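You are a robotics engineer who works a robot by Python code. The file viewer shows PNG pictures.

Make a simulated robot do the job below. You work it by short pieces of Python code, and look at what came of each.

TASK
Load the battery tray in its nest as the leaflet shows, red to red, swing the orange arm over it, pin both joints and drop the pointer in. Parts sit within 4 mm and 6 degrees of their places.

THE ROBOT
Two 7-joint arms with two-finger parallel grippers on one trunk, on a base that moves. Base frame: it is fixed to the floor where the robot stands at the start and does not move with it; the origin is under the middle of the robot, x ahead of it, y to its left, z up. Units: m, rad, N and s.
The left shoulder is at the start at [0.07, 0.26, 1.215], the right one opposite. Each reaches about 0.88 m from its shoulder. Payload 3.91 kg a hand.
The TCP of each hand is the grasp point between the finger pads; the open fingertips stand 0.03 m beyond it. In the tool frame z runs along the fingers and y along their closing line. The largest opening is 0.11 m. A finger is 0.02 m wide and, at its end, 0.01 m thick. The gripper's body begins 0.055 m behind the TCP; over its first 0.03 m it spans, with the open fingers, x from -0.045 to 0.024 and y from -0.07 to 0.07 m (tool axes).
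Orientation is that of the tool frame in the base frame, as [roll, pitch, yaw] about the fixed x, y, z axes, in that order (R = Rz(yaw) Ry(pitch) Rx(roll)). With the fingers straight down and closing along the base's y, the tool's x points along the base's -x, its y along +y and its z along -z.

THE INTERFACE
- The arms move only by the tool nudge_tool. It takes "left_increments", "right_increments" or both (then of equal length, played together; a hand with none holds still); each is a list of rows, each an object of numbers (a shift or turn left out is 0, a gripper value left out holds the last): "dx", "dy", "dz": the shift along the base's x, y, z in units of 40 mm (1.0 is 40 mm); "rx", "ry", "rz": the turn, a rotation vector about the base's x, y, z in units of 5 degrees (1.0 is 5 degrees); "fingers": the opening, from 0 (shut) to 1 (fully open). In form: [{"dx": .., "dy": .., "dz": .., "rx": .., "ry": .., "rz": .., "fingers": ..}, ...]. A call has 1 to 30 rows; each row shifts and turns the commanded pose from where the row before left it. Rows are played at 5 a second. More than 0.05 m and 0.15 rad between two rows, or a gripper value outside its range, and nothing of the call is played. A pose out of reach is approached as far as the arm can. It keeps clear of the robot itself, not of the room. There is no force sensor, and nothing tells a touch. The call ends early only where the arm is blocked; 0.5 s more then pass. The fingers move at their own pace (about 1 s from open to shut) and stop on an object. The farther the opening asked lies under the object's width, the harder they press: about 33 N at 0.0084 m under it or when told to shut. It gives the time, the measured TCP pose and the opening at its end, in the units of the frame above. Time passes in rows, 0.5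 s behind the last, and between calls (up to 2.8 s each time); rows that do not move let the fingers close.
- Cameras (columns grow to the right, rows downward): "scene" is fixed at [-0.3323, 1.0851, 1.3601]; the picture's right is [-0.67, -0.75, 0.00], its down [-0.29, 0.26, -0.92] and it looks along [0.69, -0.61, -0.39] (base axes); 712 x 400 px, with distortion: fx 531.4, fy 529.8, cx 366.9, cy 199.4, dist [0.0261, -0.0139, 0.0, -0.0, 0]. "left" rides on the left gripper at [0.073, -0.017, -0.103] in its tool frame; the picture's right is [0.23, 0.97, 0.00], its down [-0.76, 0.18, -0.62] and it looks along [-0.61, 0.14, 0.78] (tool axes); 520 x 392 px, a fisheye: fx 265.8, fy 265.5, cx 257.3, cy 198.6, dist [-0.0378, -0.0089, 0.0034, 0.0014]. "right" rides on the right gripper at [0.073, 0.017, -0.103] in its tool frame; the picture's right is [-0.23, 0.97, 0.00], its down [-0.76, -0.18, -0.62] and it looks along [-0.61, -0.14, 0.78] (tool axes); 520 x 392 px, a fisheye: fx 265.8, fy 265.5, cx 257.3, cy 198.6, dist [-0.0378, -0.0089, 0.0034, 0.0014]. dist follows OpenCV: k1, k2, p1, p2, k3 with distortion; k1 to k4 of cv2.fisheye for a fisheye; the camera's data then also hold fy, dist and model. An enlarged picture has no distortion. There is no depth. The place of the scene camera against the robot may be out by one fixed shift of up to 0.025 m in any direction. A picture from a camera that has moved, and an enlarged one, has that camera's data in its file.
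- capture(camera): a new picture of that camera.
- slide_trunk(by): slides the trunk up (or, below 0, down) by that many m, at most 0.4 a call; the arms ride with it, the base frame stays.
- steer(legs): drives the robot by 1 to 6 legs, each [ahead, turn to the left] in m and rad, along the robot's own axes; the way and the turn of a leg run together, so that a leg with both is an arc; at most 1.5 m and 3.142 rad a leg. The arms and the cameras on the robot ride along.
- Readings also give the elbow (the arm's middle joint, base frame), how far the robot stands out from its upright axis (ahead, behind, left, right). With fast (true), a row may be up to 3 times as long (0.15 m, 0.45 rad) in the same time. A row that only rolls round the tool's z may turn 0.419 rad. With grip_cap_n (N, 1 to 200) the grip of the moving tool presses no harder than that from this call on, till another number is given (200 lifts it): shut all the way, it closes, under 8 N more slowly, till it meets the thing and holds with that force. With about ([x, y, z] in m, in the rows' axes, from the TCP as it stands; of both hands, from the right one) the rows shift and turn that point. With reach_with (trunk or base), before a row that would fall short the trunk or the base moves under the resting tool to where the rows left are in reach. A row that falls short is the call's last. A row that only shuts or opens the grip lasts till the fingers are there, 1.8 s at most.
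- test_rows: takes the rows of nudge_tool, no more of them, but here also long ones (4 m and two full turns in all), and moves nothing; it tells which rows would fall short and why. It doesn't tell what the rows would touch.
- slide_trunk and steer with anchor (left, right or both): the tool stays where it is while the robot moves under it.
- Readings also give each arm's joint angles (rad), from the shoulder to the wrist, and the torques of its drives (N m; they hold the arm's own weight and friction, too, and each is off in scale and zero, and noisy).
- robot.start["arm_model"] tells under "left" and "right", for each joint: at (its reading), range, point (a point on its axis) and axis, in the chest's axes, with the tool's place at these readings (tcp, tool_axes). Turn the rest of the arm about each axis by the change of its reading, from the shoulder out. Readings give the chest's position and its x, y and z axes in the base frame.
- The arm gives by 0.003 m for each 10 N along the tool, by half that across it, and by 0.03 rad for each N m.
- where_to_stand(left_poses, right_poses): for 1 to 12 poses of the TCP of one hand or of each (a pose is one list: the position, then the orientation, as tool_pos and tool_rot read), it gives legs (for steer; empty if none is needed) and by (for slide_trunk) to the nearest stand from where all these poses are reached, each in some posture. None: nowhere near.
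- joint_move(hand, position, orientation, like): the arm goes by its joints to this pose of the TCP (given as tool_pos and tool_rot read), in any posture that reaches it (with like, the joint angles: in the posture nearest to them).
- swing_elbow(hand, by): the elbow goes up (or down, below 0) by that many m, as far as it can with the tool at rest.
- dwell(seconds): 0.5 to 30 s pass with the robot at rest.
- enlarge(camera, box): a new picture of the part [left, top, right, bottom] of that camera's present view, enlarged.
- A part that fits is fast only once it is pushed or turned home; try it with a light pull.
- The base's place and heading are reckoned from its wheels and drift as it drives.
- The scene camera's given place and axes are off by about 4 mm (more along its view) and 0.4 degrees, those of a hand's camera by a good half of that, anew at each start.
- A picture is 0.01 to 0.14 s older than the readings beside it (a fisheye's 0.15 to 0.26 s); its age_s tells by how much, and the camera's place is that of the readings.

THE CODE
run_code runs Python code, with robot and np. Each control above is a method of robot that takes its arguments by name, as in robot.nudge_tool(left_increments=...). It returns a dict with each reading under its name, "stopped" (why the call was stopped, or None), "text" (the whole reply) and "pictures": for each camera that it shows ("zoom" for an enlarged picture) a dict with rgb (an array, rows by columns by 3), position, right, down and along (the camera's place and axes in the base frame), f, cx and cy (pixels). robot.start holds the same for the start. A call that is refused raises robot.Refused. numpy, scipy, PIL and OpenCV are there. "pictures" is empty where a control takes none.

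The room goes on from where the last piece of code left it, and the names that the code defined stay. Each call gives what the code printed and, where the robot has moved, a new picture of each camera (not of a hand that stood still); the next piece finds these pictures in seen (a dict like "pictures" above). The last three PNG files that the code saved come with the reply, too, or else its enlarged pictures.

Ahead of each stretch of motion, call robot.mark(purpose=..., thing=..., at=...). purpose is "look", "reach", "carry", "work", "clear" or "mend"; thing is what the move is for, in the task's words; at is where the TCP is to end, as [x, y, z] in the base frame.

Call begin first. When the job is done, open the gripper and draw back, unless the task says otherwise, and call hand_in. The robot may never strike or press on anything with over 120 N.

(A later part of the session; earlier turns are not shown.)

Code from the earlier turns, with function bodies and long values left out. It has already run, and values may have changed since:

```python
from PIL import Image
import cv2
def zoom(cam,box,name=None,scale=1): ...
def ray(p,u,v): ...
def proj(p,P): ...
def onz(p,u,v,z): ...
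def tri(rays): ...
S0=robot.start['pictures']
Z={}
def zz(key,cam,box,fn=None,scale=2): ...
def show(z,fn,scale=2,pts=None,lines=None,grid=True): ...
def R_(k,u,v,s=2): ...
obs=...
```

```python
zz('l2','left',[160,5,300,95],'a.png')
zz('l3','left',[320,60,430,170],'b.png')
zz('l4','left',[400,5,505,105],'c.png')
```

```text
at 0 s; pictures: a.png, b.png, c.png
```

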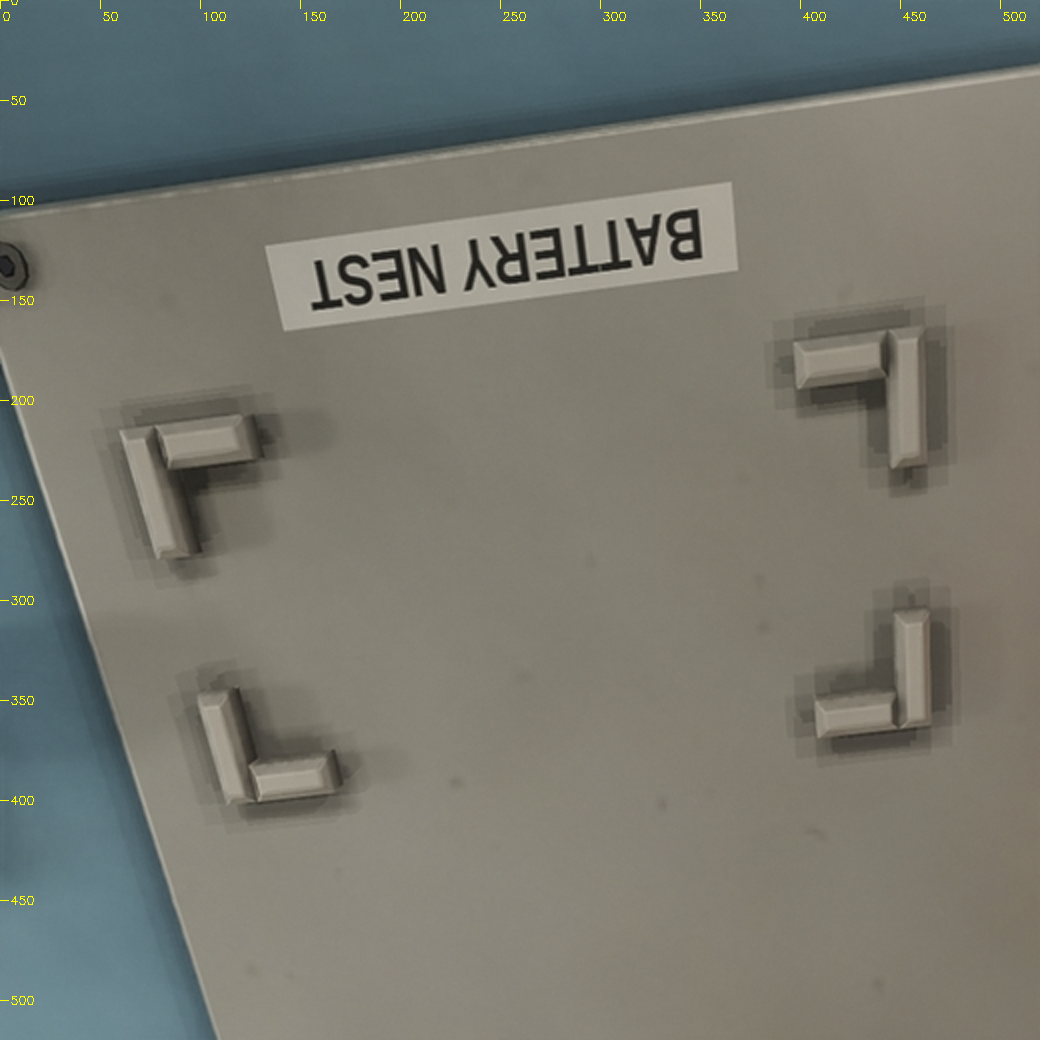

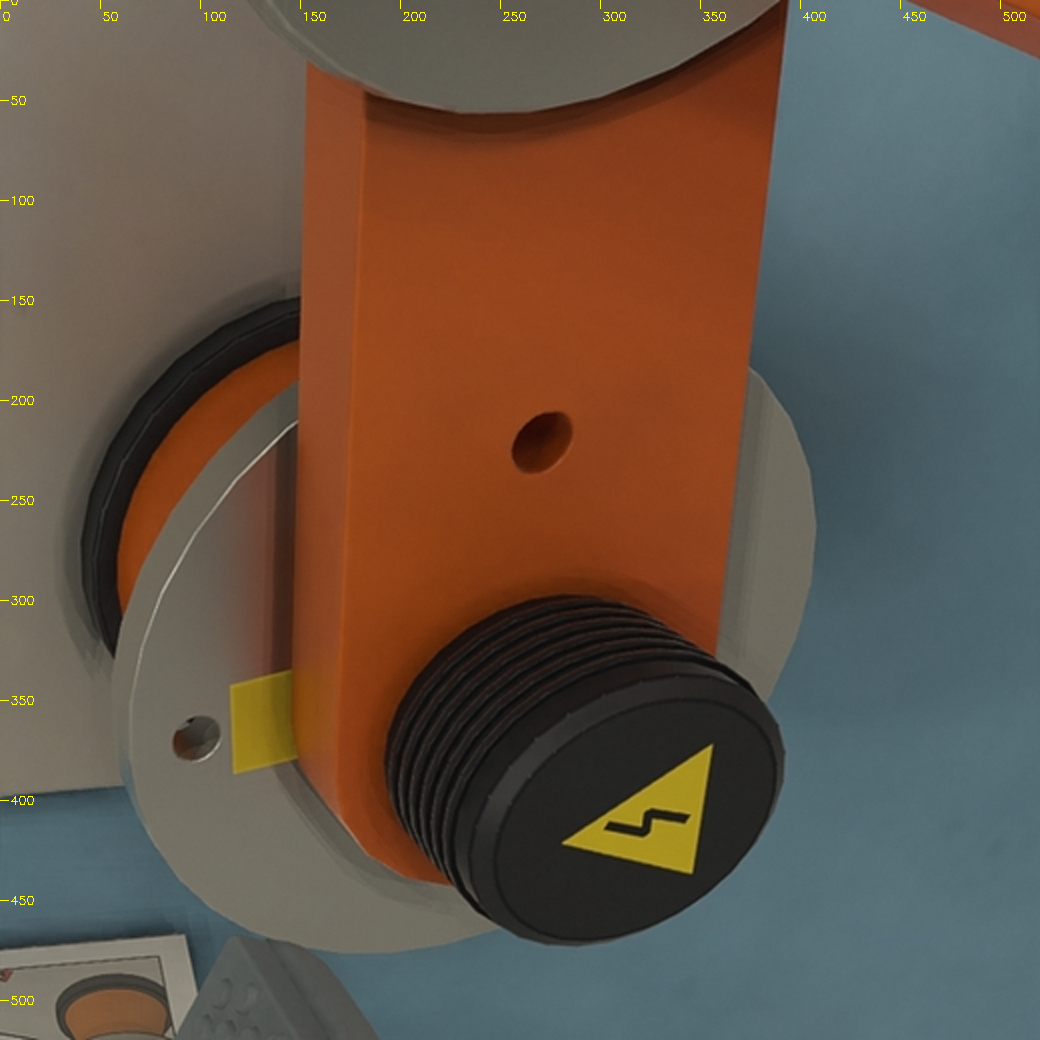

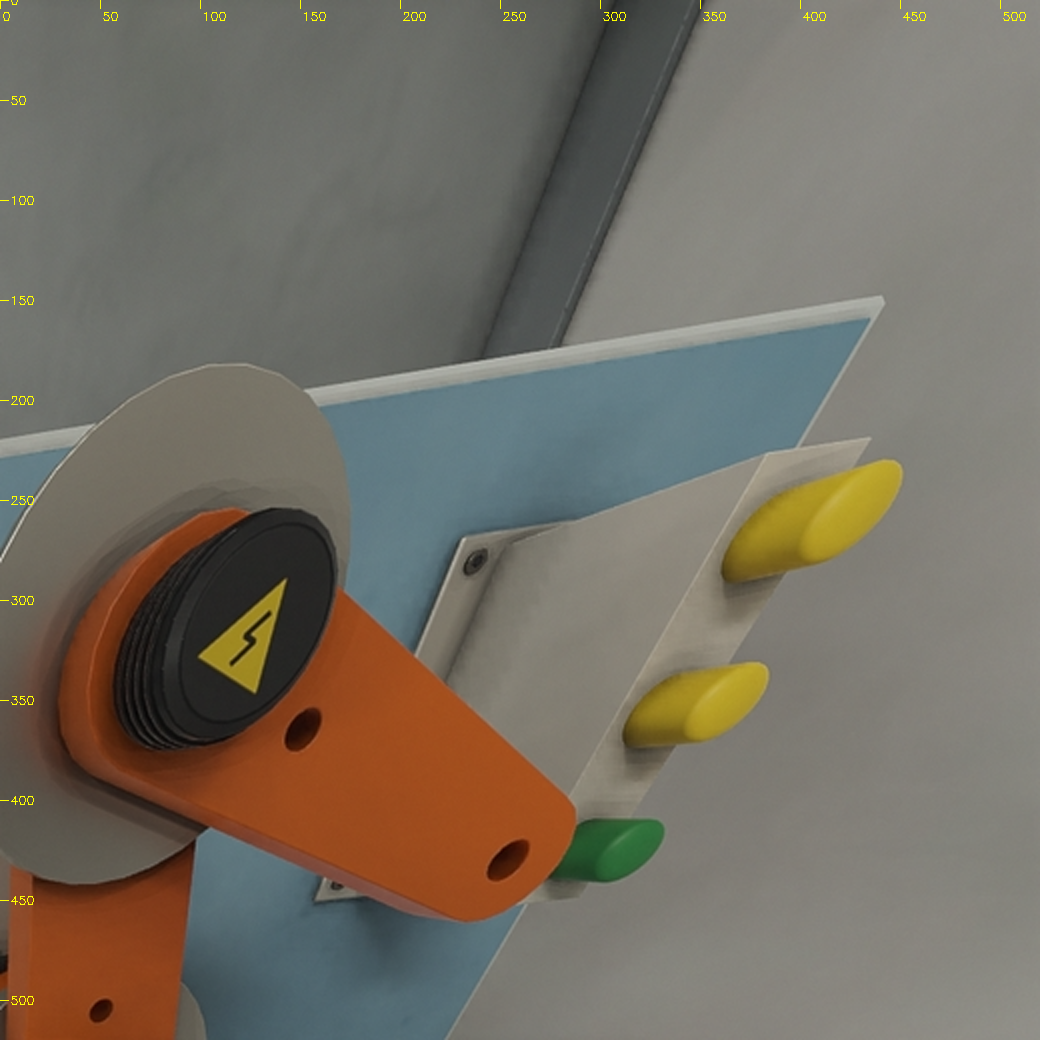

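```python
zz('s4','scene',[170,295,330,400],'a.png')
zz('l5','left',[50,115,130,190],'b.png')
zz('r3','right',[410,15,500,85],'c.png')
```

```text
at 0 s; pictures: a.png, b.png, c.png
```

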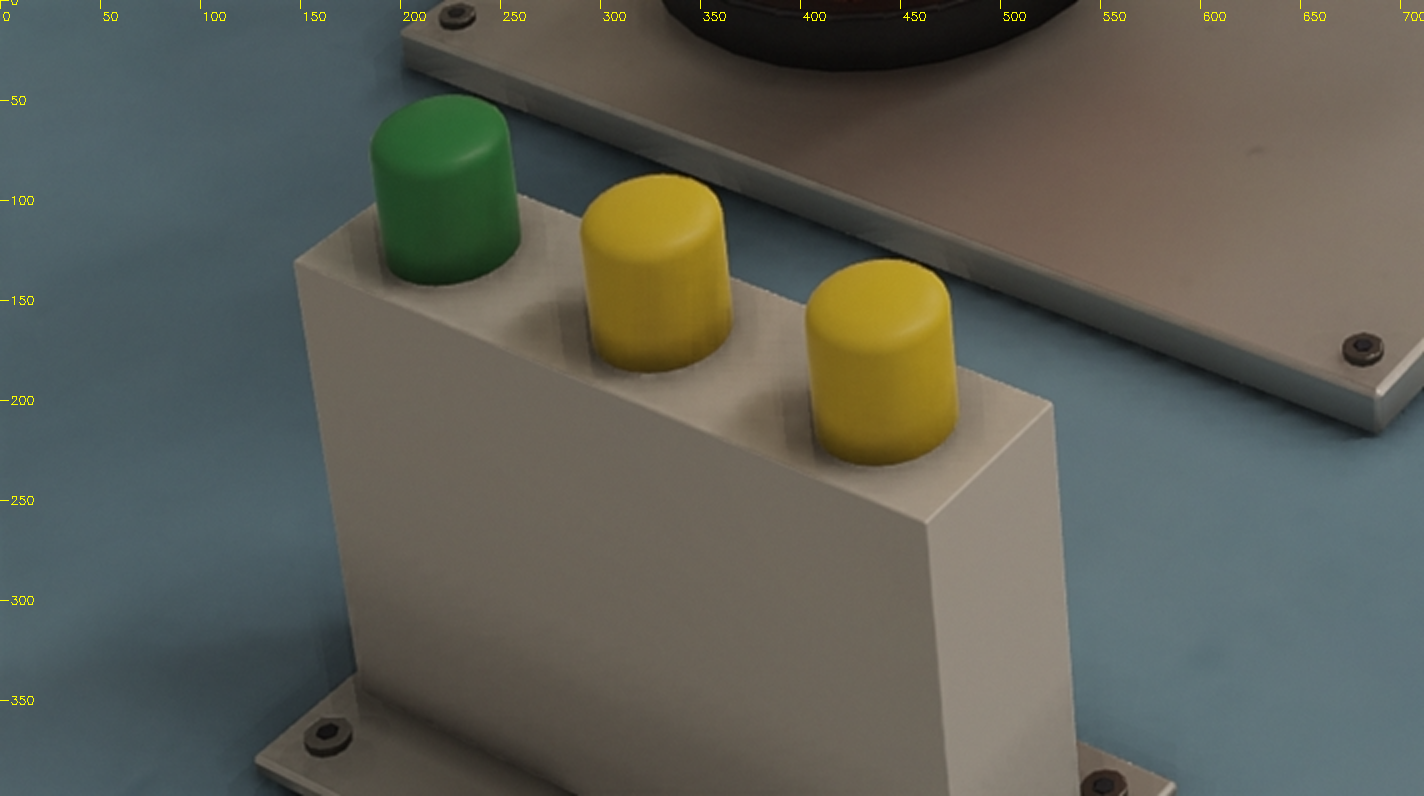

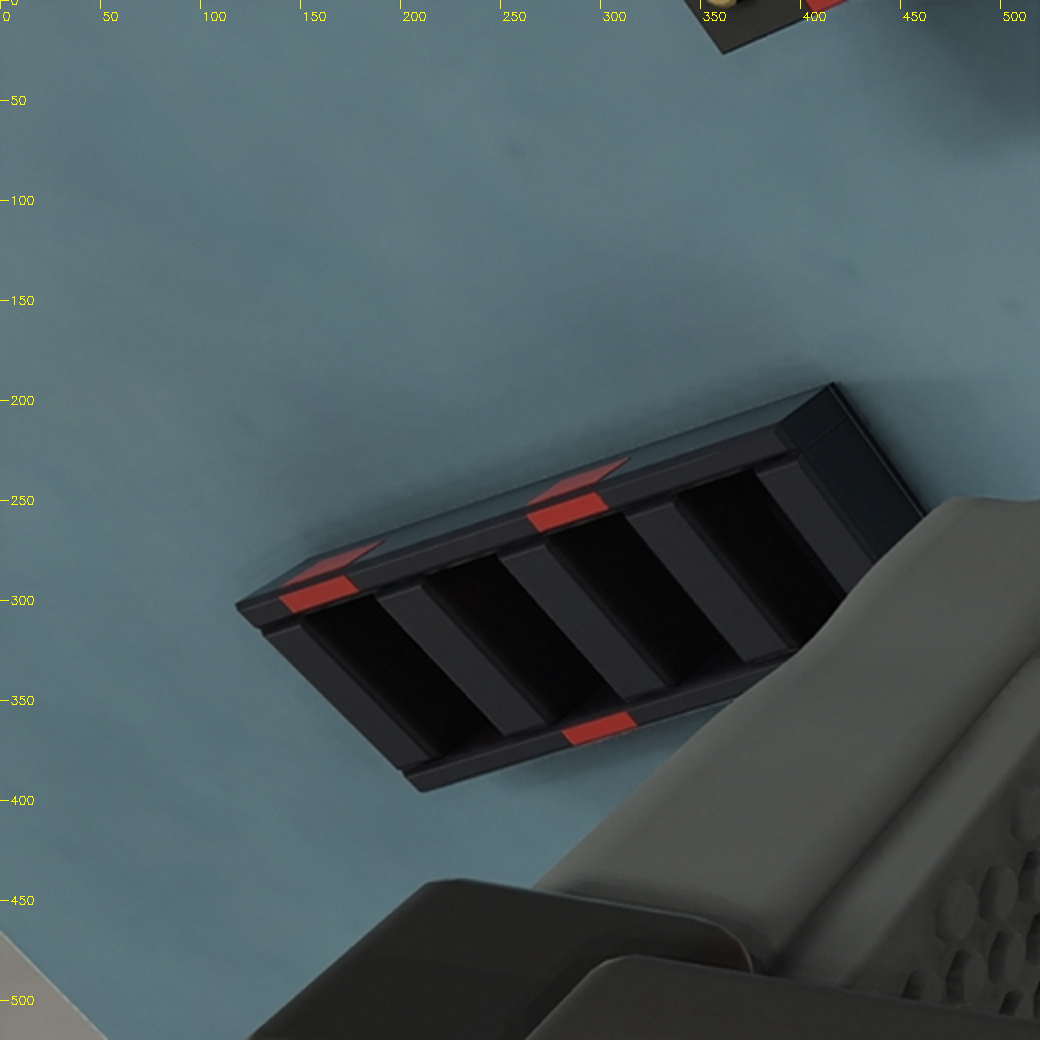

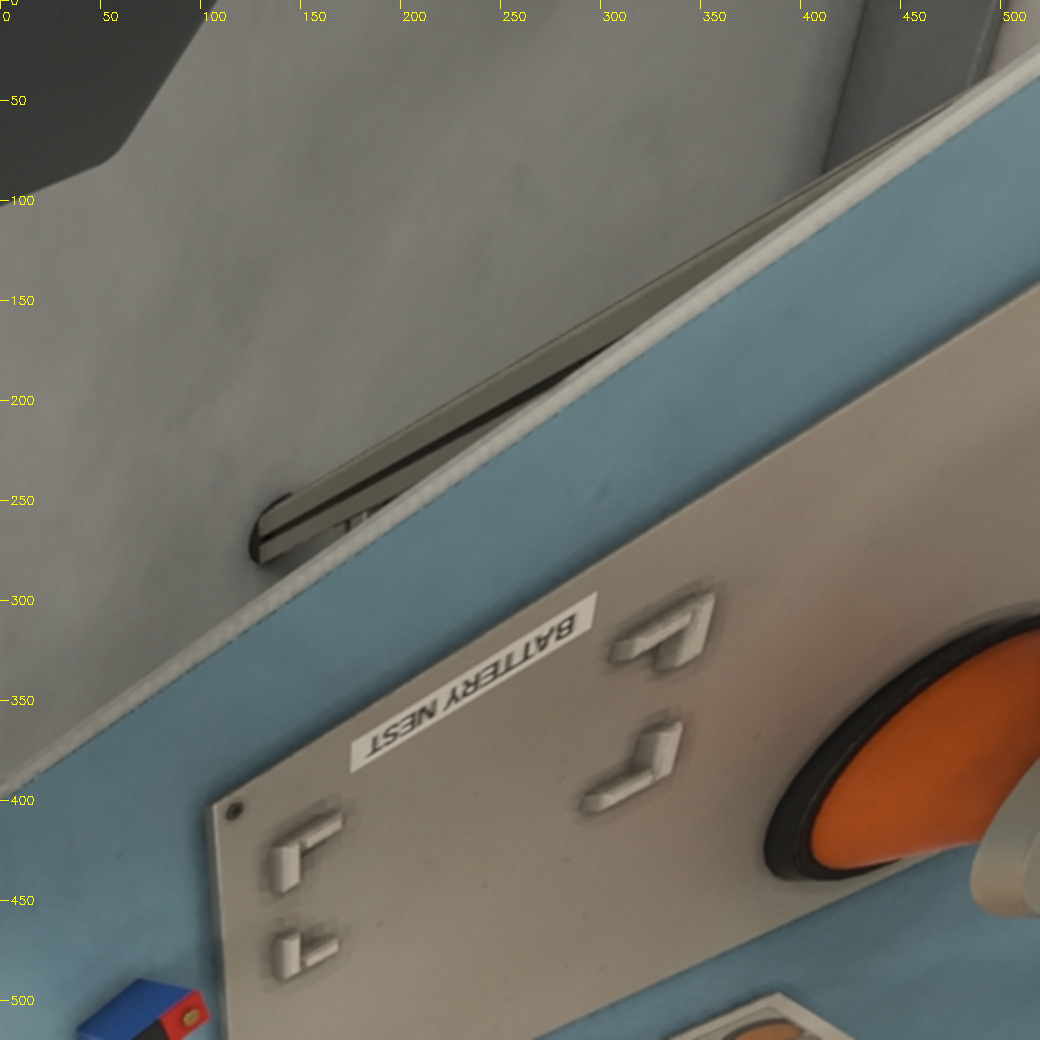

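```python
from scipy.optimize import least_squares
from scipy.spatial.transform import Rotation as Rot
CAMOF=lambda k:{'s':'scene','l':'left','r':'right'}[k[0]]
CORR={c:np.zeros(6) for c in ['scene','left','right']}
def corr(p,cam,c=None):
    c=CORR[cam] if c is None else c
    Rm=np.stack([p['right'],p['down'],p['along']],1)
    U,_,Vt=np.linalg.svd(Rm);Rm=U@Vt
    R2=Rm@Rot.from_rotvec(c[3:]).as_matrix()
    q=dict(p);q['position']=np.array(p['position'])+Rm@c[:3];q['right'],q['down'],q['along']=R2.T
    return q
def C(k): return corr(Z[k],CAMOF(k))
def R_(k,u,v,s=2): return ray(C(k),(u+.5)/s-.5,(v+.5)/s-.5)
def OZ(k,u,v,z,s=2):
    o,d=R_(k,u,v,s); return o+d*(z-o[2])/d[2]
obs={'sNR':[('r1',348,695),('l1',796,610),('s1',759,716),('r3',234,810),('l2',6,265)],'sFR':[('r1',363,994),('l1',896,934)],
'Ab':[('r1',274,901),('l1',695,777),('s1',604,341)],'Ar':[('r1',310,873),('l1',724,765),('s1',587,376)],
'Bb':[('r2',222,483),('l1',242,729),('s1',1147,77)],'Br':[('r2',229,551),('l1',266,769),('s1',1087,58)],
'LNR':[('l2',265,245),('r3',350,742),('s3',1157,318)],'LNL':[('l2',732,182),('r3',597,591),('s3',1057,422)],
'LFL':[('l2',738,270),('r3',592,628),('s3',1028,414)],'LFR':[('l2',284,331),('r3',351,773),('s3',1129,312)],
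'H3':[('s3',492,258),('l4',508,860)],'H2':[('s3',756,184),('l4',303,729)],'H1':[('l3',542,442),('s3',589,198)],
'ts1':[('s3',405,74),('l3',693,874)],'ts2':[('s3',467,57),('l3',562,844)],'ts3':[('s3',465,85),('l3',713,743)],
'te1':[('s1',48,332),('l4',256,694)],'te2':[('s1',142,309),('l4',198,656)],'te3':[('s1',151,352),('l4',287,577)],
'st1':[('s4',1053,402),('l4',767,454)],'st2':[('s4',927,522),('l4',871,437)],'st3':[('s4',1104,784),('l4',476,561)],
'm4':[('l5',319.5,593.5),('s2',1225,608),('r2',625,704)],'m2':[('l5',567,512),('s2',1127,738)],'m3':[('l5',599,728),('s2',925,643)]}
PT={}
def bundle(obs,extra=None,verbose=True):
    names=list(obs);cams=['scene','left','right']
    P0=[tri([R_(*a) for a in obs[n]])[0] for n in names]
    x0=np.concatenate([CORR[c] for c in cams]+P0)
    sig={'scene':[.015]*3+[.007]*3,'left':[.0025]*3+[.004]*3,'right':[.0025]*3+[.004]*3}
    keys=sorted({a[0] for n in names for a in obs[n]})
    def res(x,det=False):
        cc={c:x[6*i:6*i+6] for i,c in enumerate(cams)};P=x[18:].reshape(-1,3)
        cp={k:corr(Z[k],CAMOF(k),cc[CAMOF(k)]) for k in keys}
        r=[];D={}
        for n,p in zip(names,P):
            for a in obs[n]:
                k,u,v=a[:3];s=a[3] if len(a)>3 else 2
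                o,d=ray(cp[k],(u+.5)/s-.5,(v+.5)/s-.5)
                w=p-o;e=w-d*(w@d);L=np.linalg.norm(w)
                r.append(e/np.hypot(0.0002,0.0006*L));D.setdefault(n,[]).append(round(np.linalg.norm(e)*1000,2))
        for c in cams:r.append(cc[c]/sig[c])
        if extra:r.append(np.array(extra(dict(zip(names,P)),cc)))
        return D if det else np.concatenate(r)
    s=least_squares(res,x0,loss='soft_l1',f_scale=2,x_scale=0.001)
    for i,c in enumerate(cams):CORR[c]=s.x[6*i:6*i+6]
    D=res(s.x,True)
    for n,p in zip(names,s.x[18:].reshape(-1,3)):
        PT[n]=p
        if verbose:print(n,p,D[n])
    print(CORR)
def lvl(P,cc):
    r=[]
    for g in (['sNR','sFR'],['Ab','Ar','Bb','Br'],['LNR','LNL','LFL','LFR'],['H2','H3'],['ts1','ts2','ts3'],['te1','te2','te3'],['st1','st2'],['m4','m2','m3']):
        z=np.array([P[n][2] for n in g]);r+=list((z-z.mean())/0.0003)
    return r
bundle(obs,lvl)
```

```text
sNR [0.2906 0.3546 0.8729] [np.float64(0.3), np.float64(0.13), np.float64(0.82), np.float64(0.17), np.float64(0.28)]
sFR [0.5091 0.4297 0.8727] [np.float64(0.26), np.float64(0.12)]
Ab [0.3928 0.3023 0.9263] [np.float64(0.26), np.float64(0.33), np.float64(0.79)]
Ar [0.3802 0.3225 0.9262] [np.float64(0.3), np.float64(0.17), np.float64(0.58)]
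Bb [0.4289 0.0261 0.9264] [np.float64(0.07), np.float64(0.04), np.float64(0.38)]
Br [0.4527 0.0242 0.9263] [np.float64(0.11), np.float64(0.08), np.float64(0.3)]
LNR [0.275  0.4078 0.8724] [np.float64(0.25), np.float64(0.54), np.float64(0.65)]
LNL [0.2429 0.5023 0.8724] [np.float64(0.03), np.float64(0.1), np.float64(0.15)]
LFL [0.2561 0.5067 0.8725] [np.float64(0.09), np.float64(0.69), np.float64(0.86)]
LFR [0.2883 0.4125 0.8725] [np.float64(0.05), np.float64(0.23), np.float64(0.66)]
H3 [0.2289 0.7642 1.0391] [np.float64(0.32), np.float64(0.11)]
H2 [0.2174 0.6713 1.0391] [np.float64(0.29), np.float64(0.09)]
H1 [0.306  0.6779 1.0054] [np.float64(0.02), np.float64(0.09)]
ts1 [0.3567 0.718  1.0482] [np.float64(0.25), np.float64(0.05)]
ts2 [0.3568 0.6928 1.0481] [np.float64(0.33), np.float64(0.1)]
ts3 [0.3355 0.7064 1.0479] [np.float64(0.41), np.float64(0.08)]
te1 [0.2215 0.6345 1.0695] [np.float64(0.13), np.float64(0.03)]
te2 [0.219  0.6151 1.0695] [np.float64(0.26), np.float64(0.06)]
te3 [0.2027 0.627  1.0695] [np.float64(0.06), np.float64(0.01)]
st1 [0.1052 0.8232 0.9553] [np.float64(0.13), np.float64(0.09)]
st2 [0.0948 0.8527 0.9553] [np.float64(0.02), np.float64(0.02)]
st3 [0.1126 0.8135 0.8676] [np.float64(0.24), np.float64(0.16)]
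m4 [0.5685 0.1631 0.8908] [np.float64(0.12), np.float64(0.2), np.float64(0.09)]
m2 [0.5319 0.2266 0.8907] [np.float64(0.03), np.float64(0.23)]
m3 [0.5939 0.2199 0.8908] [np.float64(0.02), np.float64(0.07)]
{'scene': array([-0.0096,  0.0034, -0.0031,  0.0016, -0.0037,  0.0028]), 'left': array([-0.0006,  0.0009, -0.0003,  0.0003,  0.0016,  0.0003]), 'right': array([ 0.    , -0.0011,  0.0001, -0.0002,  0.0014,  0.0011])}
at 0 s; pictures: none, as the robot has not moved
```

```python
def T(*a): 
    P,e=tri([R_(*x) for x in a]); return P,np.round(np.array(e)*1000,2)
# battery B corners
print('B bottom near-left',T(('r2',237,386),('s1',1131,286)))
print('B bottom near-right',T(('r2',181,394),('s1',1173,271)))
print('B top near-left',T(('r2',250,447),('s1',1146,98)))
print('B top near-right',T(('r2',190,455),('s1',1190,85)))
print('B top far-left',T(('r2',260,568),('s1',1043,64)))
print('B top far-right',OZ('r2',202,575,0.9243))
print('tray bottom NL',T(('l5',834,382),('s1',386,420),('r2',929,442)))
print('tray bottom NR',T(('r2',551,701),('s1',523,229)))
for n,a in {'Cb':(552,121),'Cr':(655,110),'Dr':(113,273),'Db':(200,250)}.items(): print(n,OZ('s2',*a,0.9263))
for a in [(531,408),(707,391),(506,382),(270,537)]: print(OZ('s2',*a,0.860))
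print('tray top')
for a in [(236,605),(422,792),(778,424)]: print(OZ('l5',*a,0.8895))
print('tray slots')
for a in [(300,624),(375,594),(420,586),(498,556),(546,544),(625,514),(674,502),(752,469),(798,457)]: print(OZ('l5',*a,0.8905))
```

```text
B bottom near-left (array([0.4209, 0.0368, 0.864 ]), array([0.7, 0.7]))
B bottom near-right (array([0.4195, 0.0172, 0.8641]), array([0.35, 0.35]))
B top near-left (array([0.4202, 0.037 , 0.9244]), array([0.2, 0.2]))
B top near-right (array([0.4183, 0.0178, 0.9246]), array([0.19, 0.19]))
B top far-left (array([0.4622, 0.0333, 0.9241]), array([0.23, 0.23]))
B top far-right [0.4604 0.0138 0.9243]
tray bottom NL (array([0.4985, 0.278 , 0.864 ]), array([0.18, 0.33, 0.41]))
tray bottom NR (array([0.5777, 0.1407, 0.8652]), array([0.29, 0.29]))
Cb [0.8239 0.1173 0.9263]
Cr [0.8151 0.0946 0.9263]
Dr [0.7988 0.2585 0.9263]
Db [0.7994 0.2352 0.9263]
[0.8262 0.1227 0.86  ]
[0.8086 0.0852 0.86  ]
[0.8444 0.1147 0.86  ]
[0.7969 0.2209 0.86  ]
tray top
[0.5774 0.1412 0.8895]
[0.6266 0.1692 0.8895]
[0.4984 0.2779 0.8895]
tray slots
[0.5788 0.1555 0.8905]
[0.5657 0.1759 0.8905]
[0.5608 0.1872 0.8905]
[0.548  0.2076 0.8905]
[0.542  0.2195 0.8905]
[0.5295 0.2396 0.8905]
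[0.5236 0.2514 0.8905]
[0.5107 0.2707 0.8905]
[0.5052 0.2815 0.8905]
at 0 s; pictures: none, as the robot has not moved
```

```python
def ortho(k,z,c,yaw,half,fn,res=None,gain=1,gamma=1,step=0.01,p=None,pts=None):
    # picture: up = local +x, left = local +y ; half=(hx,hy)
    p=C(k) if p is None else p
    hx,hy=half; res=res or max(2*hy/1200,2*hx/1000)
    W=int(2*hy/res);H=int(2*hx/res)
    uu,vv=np.meshgrid(np.arange(W),np.arange(H))
    lx=hx-vv*res;ly=hy-uu*res
    ca,sa=np.cos(yaw),np.sin(yaw)
    P=np.stack([c[0]+ca*lx-sa*ly,c[1]+sa*lx+ca*ly,np.full(lx.shape,z)],-1).reshape(-1,3)
    q=proj(p,P).reshape(H,W,2).astype(np.float32)
    im=cv2.remap(p['rgb'],q[...,0],q[...,1],cv2.INTER_CUBIC)
    raw=im.copy()
    im=np.clip((im/255.*gain)**gamma*255,0,255).astype(np.uint8).copy()
    ov=im.copy()
    for t in np.arange(-np.floor(hy/step)*step,hy,step):
        X=int(round((hy-t)/res));cv2.line(ov,(X,0),(X,H),(0,255,255),1);cv2.putText(im,'%d'%round(t*1000),(X+2,12),0,0.4,(255,255,0),1);cv2.putText(ov,'%d'%round(t*1000),(X+2,12),0,0.4,(255,255,0),1)
    for t in np.arange(-np.floor(hx/step)*step,hx,step):
        Y=int(round((hx-t)/res));cv2.line(ov,(0,Y),(W,Y),(0,255,255),1);cv2.putText(im,'%d'%round(t*1000),(2,Y-2),0,0.4,(255,255,0),1);cv2.putText(ov,'%d'%round(t*1000),(2,Y-2),0,0.4,(255,255,0),1)
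    im=cv2.addWeighted(im,0.8,ov,0.2,0)
    if fn: Image.fromarray(im).save(fn)
    return raw,res
YAW=np.arctan2(*(PT['sFR']-PT['sNR'])[[1,0]]);print(np.degrees(YAW), np.degrees(np.arctan2(*(PT['LNL']-PT['LNR'])[[1,0]]))-90)
for a in [(761,732),(233,539)]: print(OZ('s3',*a,0.8729))
ZP=0.872
n1=OZ('l2',905,345,0.884);n2=OZ('l2',238,790,0.884);print(n1,n2)
NC=np.array([0.3115,0.4745])
ortho('l2',0.882,NC,YAW,(0.05,0.1),'a.png')
ortho('s3',0.872,NC,YAW,(0.05,0.1),'b.png')
TY=np.arctan2(*(PT['m2']-PT['m4'])[[1,0]])-np.pi/2;print(np.degrees(TY))
TC=(PT['m2']+PT['m3'])[:2]/2;print(TC)
ortho('l5',0.8907,TC,TY,(0.05,0.1),'c.png',gain=2,gamma=0.7)
```

```text
18.97220970260116 18.718640460762956
[0.168  0.7146 0.8729]
[0.387  0.7899 0.8729]
[0.2602 0.5442 0.884 ] [0.38   0.4077 0.884 ]
30.007916241269495
[0.5629 0.2233]
at 0 s; pictures: a.png, b.png, c.png
```

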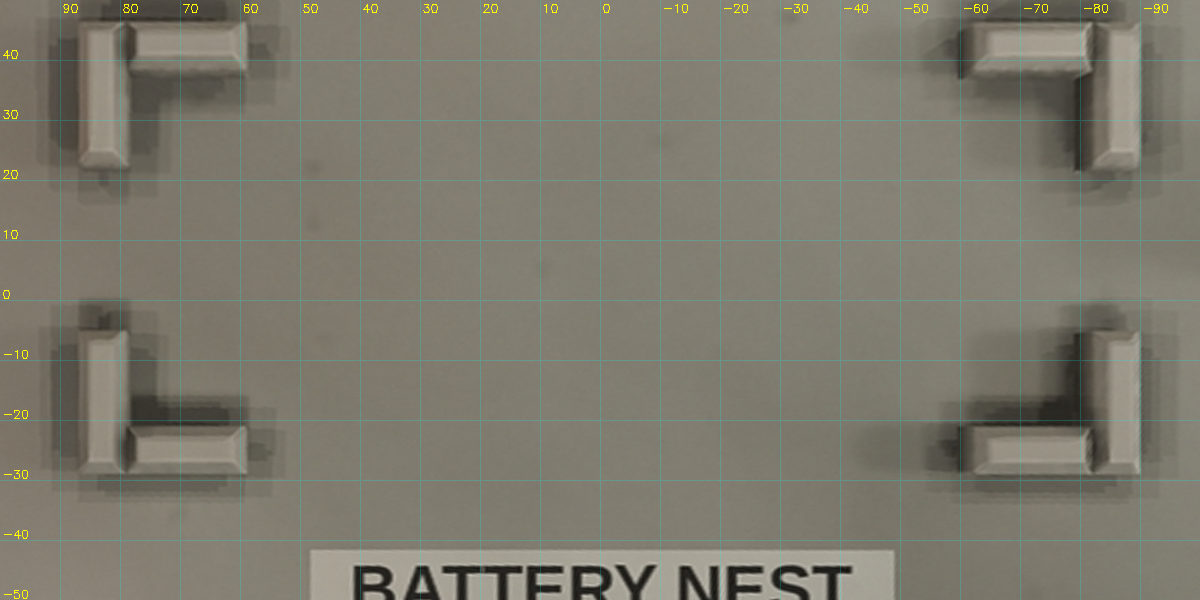

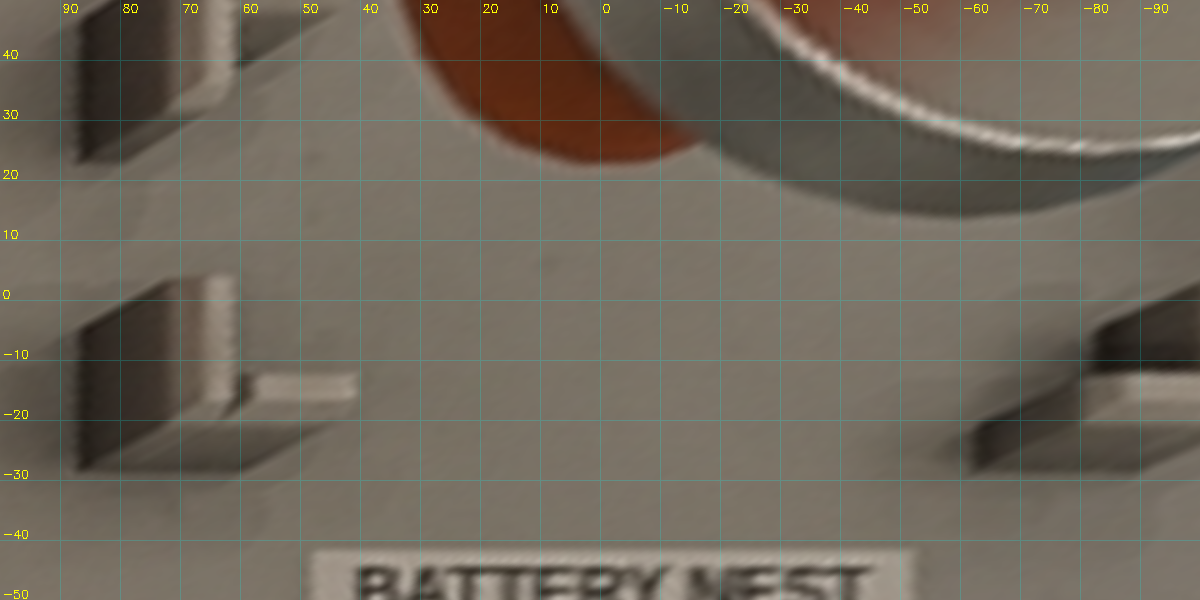

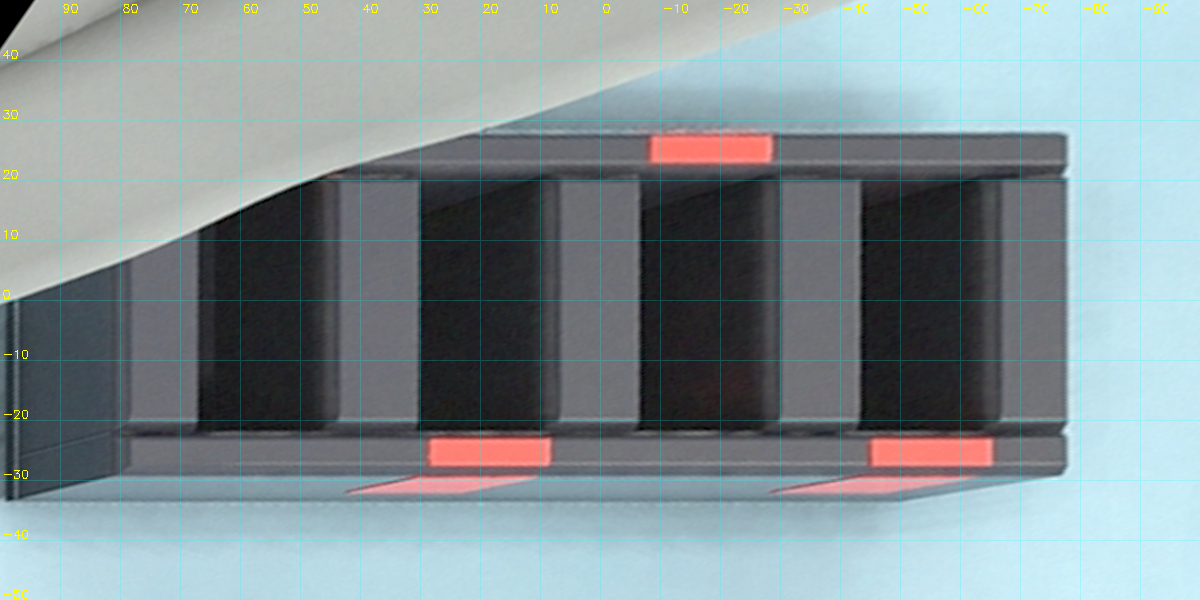

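```python
ZT=0.864
Z['s0']=S0['scene'];Z['l0']=S0['left'];Z['r0']=S0['right']
YAW=np.radians(18.9)
U=np.array([np.cos(YAW),np.sin(YAW),0]);V=np.array([-np.sin(YAW),np.cos(YAW),0]);EZ=np.array([0,0,1.])
NEST=np.array([*NC,0])+0.0087*U-0.0016*V;print('nest',NEST)
def uv(P): d=np.array(P)-NEST; return np.array([d@U,d@V,P[2]])
def W(u,v,z): return NEST+u*U+v*V+z*EZ
for n,P in {'corner':OZ('l1',37,551,ZT),'cornerL':OZ('l4',884,297,ZT),'farR':OZ('s2',405,257,ZT),'leafL':OZ('s3',261,418,ZT),'leafR':OZ('s3',795,80,ZT),'Cb':OZ('s2',531,408,ZT),'Cb2':OZ('s2',707,391,ZT),'Cb3':OZ('s2',506,382,ZT),'Db':OZ('s2',270,537,ZT),'leg':OZ('r2',35,30,0),'leg2':OZ('r3',255,540,0)}.items(): print(n,P,uv(P))
# leaflet top corners: lie in the vertical planes of the side edges
for n,(a,b),vv in [('TL',(141,118),uv(OZ('s3',261,418,ZT))[1]),('TR',(289,81),uv(OZ('s3',795,80,ZT))[1])]:
    o,d=R_('s0',a,b,1);t=(vv-uv(o)[1])/(d@V);print(n,o+t*d,uv(o+t*d))
for n in ['H1','H2','H3','ts1','ts2','ts3','te1','te2','te3','st1','st2']: print(n,uv(PT[n]))
print('pins',[T(('s4',*a),('l4',*b)) for a,b in [((878,300),(853,509)),((652,212),(727,701)),((440,131),(630,849))]])
AM=robot.start['arm_model']
def fk(h,q,chest=np.array([0.0005,-0.0001,1.2138]),all=False):
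    m=AM[h];Rm=np.eye(3);t=np.zeros(3);pts=[]
    for i in range(7):
        a=np.array(m['axis'][i]);a=a/np.linalg.norm(a);p=np.array(m['point'][i])
        pts.append(Rm@p+t+chest)
        Ri=Rot.from_rotvec(a*(q[i]-m['at'][i])).as_matrix()
        t=t+Rm@(p-Ri@p);Rm=Rm@Ri
    P=Rm@np.array(m['tcp'])+t+chest;Rt=Rm@np.array(m['tool_axes']).T
    return (P,Rt,np.array(pts)) if all else (P,Rt)
print(fk('left',robot.start['left_joint angles'],all=True))
show(S0['scene'],'a.png',2)
zz('s5','scene',[400,180,712,400],'b.png')
```

```text
nest [0.3202 0.4758 0.    ]
corner [ 0.3703 -0.1095  0.864 ] [-0.1422 -0.5699  0.864 ]
cornerL [0.0212 0.9065 0.864 ] [-0.1434  0.5043  0.864 ]
farR [0.9247 0.0785 0.864 ] [ 0.4431 -0.5717  0.864 ]
leafL [0.4746 0.7337 0.864 ] [0.2296 0.194  0.864 ]
leafR [0.6111 0.337  0.864 ] [ 0.2302 -0.2255  0.864 ]
Cb [0.8169 0.1305 0.864 ] [ 0.358  -0.4876  0.864 ]
Cb2 [0.7994 0.0933 0.864 ] [ 0.3295 -0.5171  0.864 ]
Cb3 [0.835  0.1226 0.864 ] [ 0.3725 -0.5009  0.864 ]
Db [0.7878 0.228  0.864 ] [ 0.3621 -0.3859  0.864 ]
leg [ 0.3997 -0.0629  0.    ] [-0.0993 -0.5353  0.    ]
leg2 [0.0893 0.8802 0.    ] [-0.0875  0.4574  0.    ]
TL [0.6179 0.7827 1.1268] [0.381  0.194  1.1268]
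TR [0.7505 0.3848 1.1242] [ 0.3776 -0.2255  1.1242]
H1 [0.052  0.1958 1.0054]
H2 [-0.034   0.2182  1.0391]
H3 [0.007  0.3024 1.0391]
ts1 [0.1129 0.2173 1.0482]
ts2 [0.1048 0.1935 1.0481]
ts3 [0.0891 0.2133 1.0479]
te1 [-0.042   0.1821  1.0695]
te2 [-0.0507  0.1646  1.0695]
te3 [-0.0622  0.1811  1.0695]
st1 [-0.0909  0.3983  0.9553]
st2 [-0.0912  0.4296  0.9553]
pins [(array([0.1183, 0.844 , 0.9774]), array([0.48, 0.48])), (array([0.1609, 0.8584, 0.9775]), array([0.45, 0.45])), (array([0.2031, 0.873 , 0.9774]), array([0.57, 0.57]))]
(array([0.3481, 0.5284, 1.1855]), array([[-1.    , -0.0005,  0.0016],
       [-0.0005,  1.    , -0.0004],
       [-0.0016, -0.0004, -1.    ]]), array([[0.0704, 0.1874, 1.2139],
       [0.0704, 0.2598, 1.2139],
       [0.0693, 0.3445, 1.2895],
       [0.0978, 0.5412, 1.4673],
       [0.3231, 0.4863, 1.4357],
       [0.3479, 0.5285, 1.3755],
       [0.3479, 0.5285, 1.3205]]))
at 0 s; pictures: a.png, b.png
```

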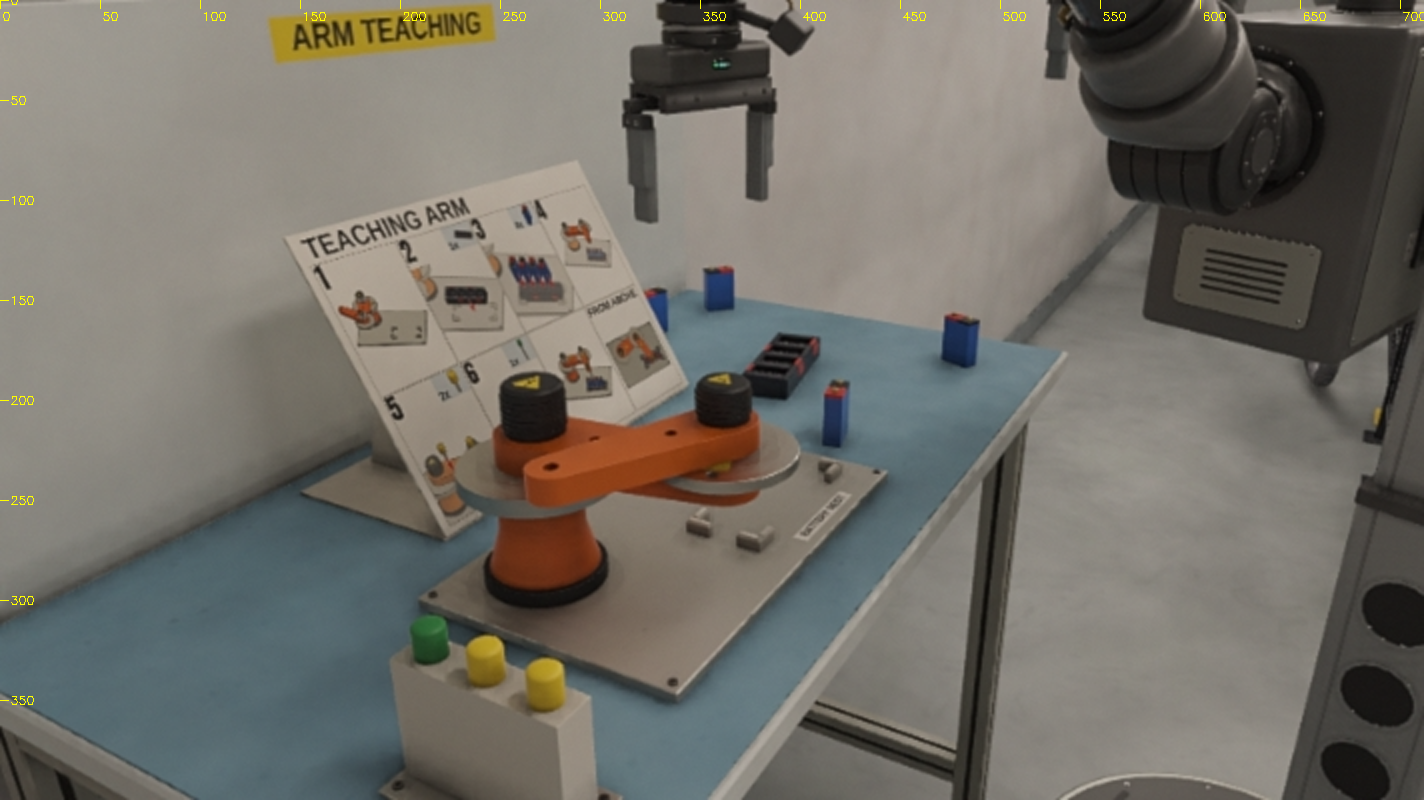

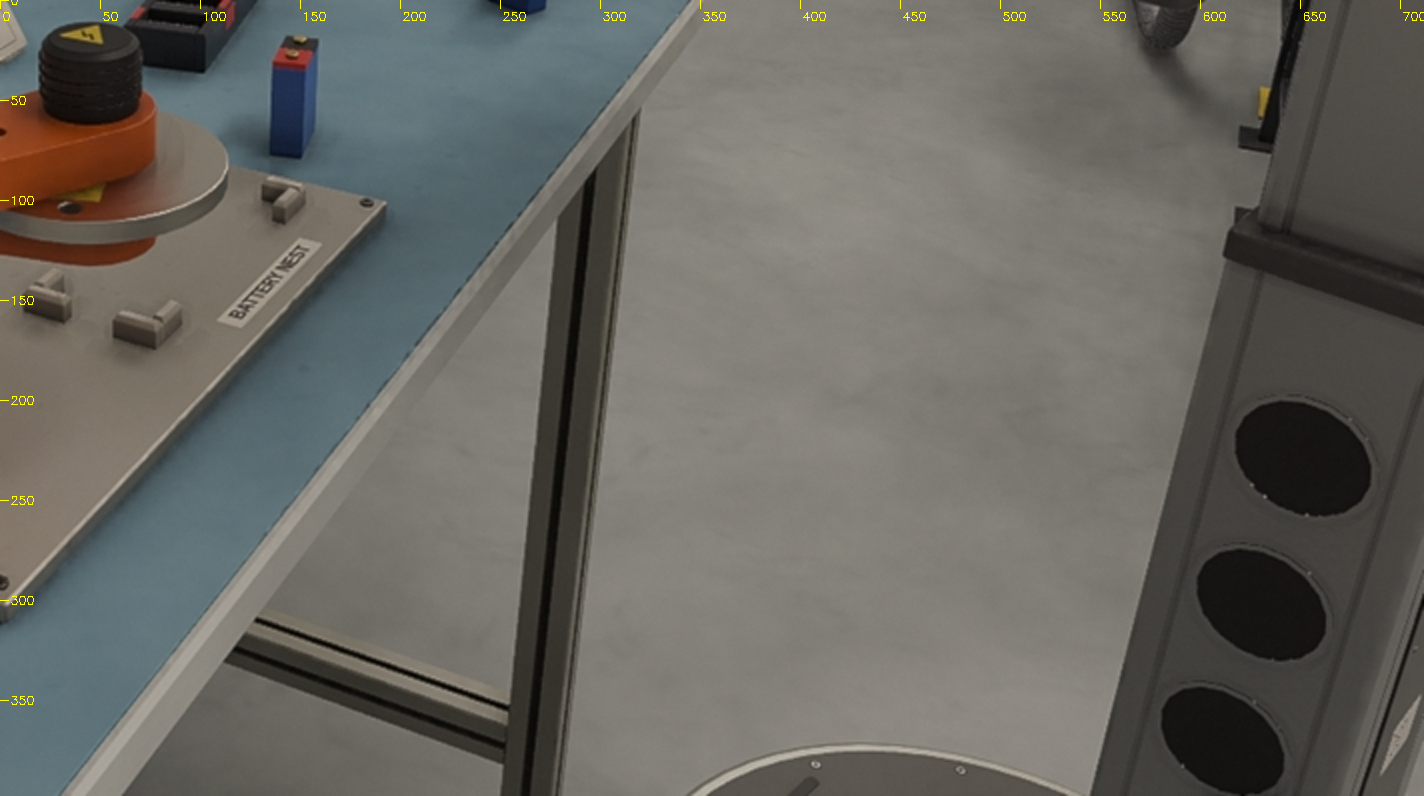

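```python
def RT(phi,th=0):
    phi=np.radians(phi);th=np.radians(th);h=np.array([np.cos(phi),np.sin(phi),0])
    x=np.cos(th)*h+np.sin(th)*EZ;z=np.sin(th)*h-np.cos(th)*EZ
    return np.stack([x,np.cross(z,x),z],1)
def meas(r,h='left'): return np.array(r[h+'_tool_pos']),Rot.from_euler('xyz',r[h+'_tool_rot']).as_matrix()
LAST=robot.start
CMD={h:meas(LAST,h) for h in ['left','right']}
def mkrows(poses,start,fing=None):
    rows=[];p,Rm=start
    for i,(p2,R2) in enumerate(poses):
        d=(np.array(p2)-p)/0.04;w=Rot.from_matrix(R2@Rm.T).as_rotvec()/np.radians(5)
        row=dict(dx=float(d[0]),dy=float(d[1]),dz=float(d[2]),rx=float(w[0]),ry=float(w[1]),rz=float(w[2]))
        if fing is not None and fing[i] is not None: row['fingers']=float(fing[i])
        rows.append(row);p,Rm=np.array(p2),R2
    return rows
def test(wps,h='left'):
    r=robot.test_rows(**{h+'_increments':mkrows([(np.array(w[0]),RT(*w[1:])) for w in wps],CMD[h])});return r
SL=lambda i:W(0,0.0367*(2.5-i),0)
tray=[([0.563,0.223,1.0],120,20),([0.563,0.223,0.90],120,20),([0.563,0.223,1.0],120,20),(W(0,0,1.0),109,20),(W(0,0,0.905),109,20),(W(0,0,1.02),109,20)]
r=test(tray);print(r)
for th in (20,25,30):
    print(th,test(tray[-1:]+[([0.6,0.2,1.05],40,th),([0.81,0.11,1.0],-21,th),([0.817,0.107,0.925],-21,th),([0.81,0.11,1.0],-21,th),([0.6,0.2,1.05],40,th),(SL(1)+EZ*1.0,109,th),(SL(1)+EZ*0.94,109,th)])['text'])
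    print(th,test(tray[-1:]+[([0.6,0.25,1.05],50,th),([0.79,0.247,1.0],1,th),([0.797,0.247,0.925],1,th),([0.79,0.247,1.0],1,th),([0.6,0.25,1.05],50,th),(SL(2)+EZ*1.0,109,th),(SL(2)+EZ*0.94,109,th)])['text'])
for th in (0,20):
    print('B',th,test(tray[-1:]+[([0.441,0.025,1.02],85,th),([0.441,0.025,0.925],85,th),([0.441,0.025,1.02],85,th),(SL(3)+EZ*1.02,109,th),(SL(3)+EZ*0.94,109,th)])['text'])
    print('A',th,test(tray[-1:]+[([0.387,0.312,1.02],32,th),([0.387,0.312,0.925],32,th),([0.387,0.312,1.02],32,th),(SL(4)+EZ*1.02,109,th),(SL(4)+EZ*0.94,109,th)])['text'])
```

```text
{'stopped': None, 'text': 'left hand would fall short: row 1, 2, 3, 4 (row 1: joint 2, 5 at its end (1 is at the shoulder); short by 0.146 m and 0.384 rad; another posture of the arm reaches the last pose; with reach_with the robot looks for a place from which the rows are in reach)', 'left hand would fall short': 'row 1, 2, 3, 4 (row 1: joint 2, 5 at its end (1 is at the shoulder); short by 0.146 m and 0.384 rad; another posture of the arm reaches the last pose; with reach_with the robot looks for a place from which the rows are in reach)', 'pictures': {}}
20 left hand would fall short: row 2, 3, 4, 5, 6, 7 (row 2: joint 2, 5 at its end (1 is at the shoulder); short by 0.177 m and 0.541 rad; another posture of the arm reaches the last pose; with reach_with the robot looks for a place from which the rows are in reach)
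20 left hand would fall short: row 2, 3, 4, 5, 6, 7 (row 2: joint 2, 5 at its end (1 is at the shoulder); short by 0.134 m and 0.384 rad; another posture of the arm reaches the last pose; with reach_with the robot looks for a place from which the rows are in reach)
25 left hand would fall short: row 2, 3, 4, 5, 6, 7 (row 2: joint 2, 5 at its end (1 is at the shoulder); short by 0.198 m and 0.611 rad; another posture of the arm reaches the last pose; with reach_with the robot looks for a place from which the rows are in reach)
25 left hand would fall short: row 2, 3, 4, 5, 6, 7 (row 2: joint 2, 5 at its end (1 is at the shoulder); short by 0.156 m and 0.436 rad; another posture of the arm reaches the last pose; with reach_with the robot looks for a place from which the rows are in reach)
30 left hand would fall short: row 2, 3, 4, 5, 6, 7 (row 2: joint 2, 5 at its end (1 is at the shoulder); short by 0.215 m and 0.663 rad; another posture of the arm reaches the last pose; with reach_with the robot looks for a place from which the rows are in reach)
30 left hand would fall short: row 2, 3, 4, 5, 6, 7 (row 2: joint 2, 5 at its end (1 is at the shoulder); short by 0.177 m and 0.506 rad; another posture of the arm reaches the last pose; with reach_with the robot looks for a place from which the rows are in reach)
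B 0 left hand would fall short: row 2, 3, 4, 5 (row 2: joint 1, 2, 5 at its end (1 is at the shoulder); short by 0.24 m and 0.279 rad; another posture of the arm reaches the last pose; with reach_with the robot looks for a place from which the rows are in reach)
A 0 every row is in reach
B 20 left hand would fall short: row 2, 3, 4, 5 (row 2: joint 2, 5 at its end (1 is at the shoulder); short by 0.3 m and 0.262 rad; another posture of the arm reaches the last pose; with reach_with the robot looks for a place from which the rows are in reach)
A 20 left hand would fall short: row 2, 3, 4, 5 (row 2: joint 2, 4 at its end (1 is at the shoulder); short by 0.125 m and 0.942 rad; another posture of the arm reaches the last pose; with reach_with the robot looks for a place from which the rows are in reach)
at 0 s; pictures: scene
```

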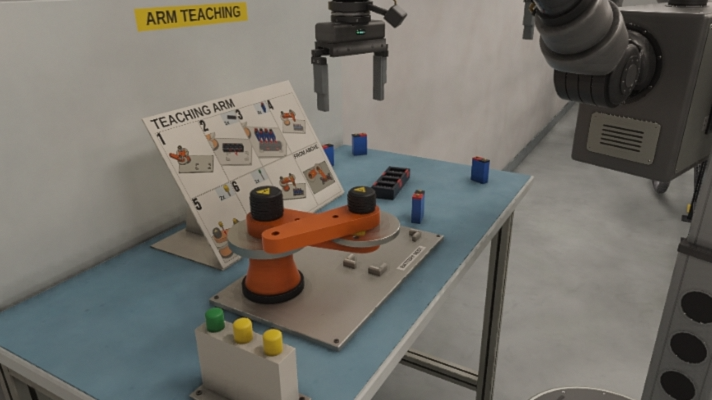

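```python
RNG=np.array(AM['left']['range'])
_ax={h:np.array(AM[h]['axis'])/np.linalg.norm(AM[h]['axis'],axis=1)[:,None] for h in AM}
def rod(a,t):
    K=np.array([[0,-a[2],a[1]],[a[2],0,-a[0]],[-a[1],a[0],0]]);return np.eye(3)+np.sin(t)*K+(1-np.cos(t))*K@K
CH=np.array([0.0005,-0.0001,1.2138])
def fkj(h,q,chest=CH):
    m=AM[h];Rm=np.eye(3);t=np.zeros(3);pts=[];axs=[]
    for i in range(7):
        a=_ax[h][i];p=np.array(m['point'][i]);pts.append(Rm@p+t+chest);axs.append(Rm@a)
        Ri=rod(a,q[i]-m['at'][i]);t=t+Rm@(p-Ri@p);Rm=Rm@Ri
    P=Rm@np.array(m['tcp'])+t+chest;Rt=Rm@np.array(m['tool_axes']).T
    pts=np.array(pts);axs=np.array(axs)
    J=np.vstack([np.cross(axs,P-pts).T,axs.T])
    return P,Rt,J,pts
def ik(h,P,Rm,q0,chest=CH,it=60,center=0.0):
    q=np.array(q0,float);mid=RNG.mean(1);hw=(RNG[:,1]-RNG[:,0])/2
    for i in range(it):
        p,r,J,pts=fkj(h,q,chest);E=Rm@r.T
        e=np.r_[P-p,0.25*Rot.from_matrix(E).as_rotvec()];J=J.copy();J[3:]*=0.25
        if np.linalg.norm(e)<1e-4 and (center==0 or i>it-10):break
        Jp=J.T@np.linalg.inv(J@J.T+1e-4*np.eye(6));dq=Jp@e
        if center and i<it-10:
            s=(q-mid)/hw;g=-s**5/hw;dq+=center*(np.eye(7)-Jp@J)@g
        n=np.abs(dq).max()
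        if n>0.3:dq*=0.3/n
        q=np.clip(q+dq,RNG[:,0],RNG[:,1])
    p,r,J,pts=fkj(h,q,chest)
    return q,np.linalg.norm(P-p)+0.25*np.linalg.norm(Rot.from_matrix(Rm@r.T).as_rotvec()),pts
marg=lambda q:np.minimum(q-RNG[:,0],RNG[:,1]-q).min()
rs=np.random.RandomState(0)
def fam(P,Rm,h='left',n=25,chest=CH):
    out=[]
    for _ in range(n):
        q,e,pts=ik(h,np.array(P),Rm,rs.uniform(RNG[:,0],RNG[:,1]),chest,center=0.3)
        if e<2e-3 and not any(np.abs(q-o[0]).max()<0.5 for o in out): out.append((q,pts[3]))
    return sorted(out,key=lambda o:-marg(o[0]))
import time;t0=time.time()
for n,w in {'tray':([0.563,0.223,0.90],120,20),'nest':(W(0,0,0.905),109,20),'C':([0.817,0.107,0.925],-21,25),'D':([0.797,0.247,0.925],1,25),'s1':(SL(1)+EZ*.935,109,25),'B':([0.441,0.025,0.925],85,0),'A':([0.387,0.312,0.925],32,0),'s4':(SL(4)+EZ*.935,109,0)}.items():
    print(n)
    for q,el in fam(w[0],RT(*w[1:])): print('  ',np.round(q,2),round(marg(q),2),np.round(el,2))
print(time.time()-t0)
```

```text
tray
nest
   [ 1.79 -0.19  2.15  2.32  0.67 -0.21  1.53] 0.19 [0.44 0.21 1.28]
   [-0.97  2.34  0.26  2.32 -1.02 -0.21  1.55] 0.18 [0.31 0.53 1.34]
   [ 2.    1.02 -2.49  2.32 -1.37 -0.2   1.55] 0.08 [0.28 0.57 1.28]
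C
D
   [ 1.19  0.14 -0.31  0.57 -0.82 -1.15 -2.2 ] 0.53 [0.43 0.3  1.1 ]
   [ 1.57  0.11 -2.05  0.46 -0.93  0.22 -1.02] 0.42 [0.45 0.27 1.2 ]
   [ 1.14 -0.15  0.17  0.63  0.74 -1.23  2.41] 0.25 [0.42 0.21 1.08]
   [ 1.56 -0.16  2.01  0.45  0.94  0.22  1.12] 0.24 [0.45 0.23 1.2 ]
   [ 1.69 -0.15  2.57  0.72  0.55  0.43  0.59] 0.0 [0.45 0.22 1.23]
s1
   [ 1.74 -0.15  1.95  2.32  0.76 -0.19  1.43] 0.2 [0.45 0.23 1.26]
   [-0.81  2.29  0.1   2.32 -1.07 -0.19  1.43] 0.2 [0.27 0.54 1.37]
B
   [ 1.83  0.01 -2.02  1.86 -1.08  0.12  1.74] 0.39 [0.44 0.24 1.3 ]
A
   [ 1.89  0.83 -2.15  2.33 -1.18 -0.07  0.41] 0.18 [0.34 0.52 1.28]
   [-1.05  2.45  0.63  2.33 -0.87 -0.08  0.41] 0.1 [0.35 0.49 1.34]
   [ 2.07 -0.32  2.47  2.33  0.73 -0.08  0.38] 0.08 [0.4  0.16 1.37]
s4
   [-0.73  2.17  0.23  2.36 -0.85 -0.07  1.39] 0.15 [0.24 0.57 1.36]
   [ 1.98 -0.06  2.15  2.36  0.9  -0.07  1.31] 0.15 [0.43 0.26 1.35]
   [ 1.99  1.25 -2.17  2.37 -1.34 -0.05  1.41] 0.13 [0.21 0.61 1.26]
9.334636688232422
at 0 s; pictures: none, as the robot has not moved
```

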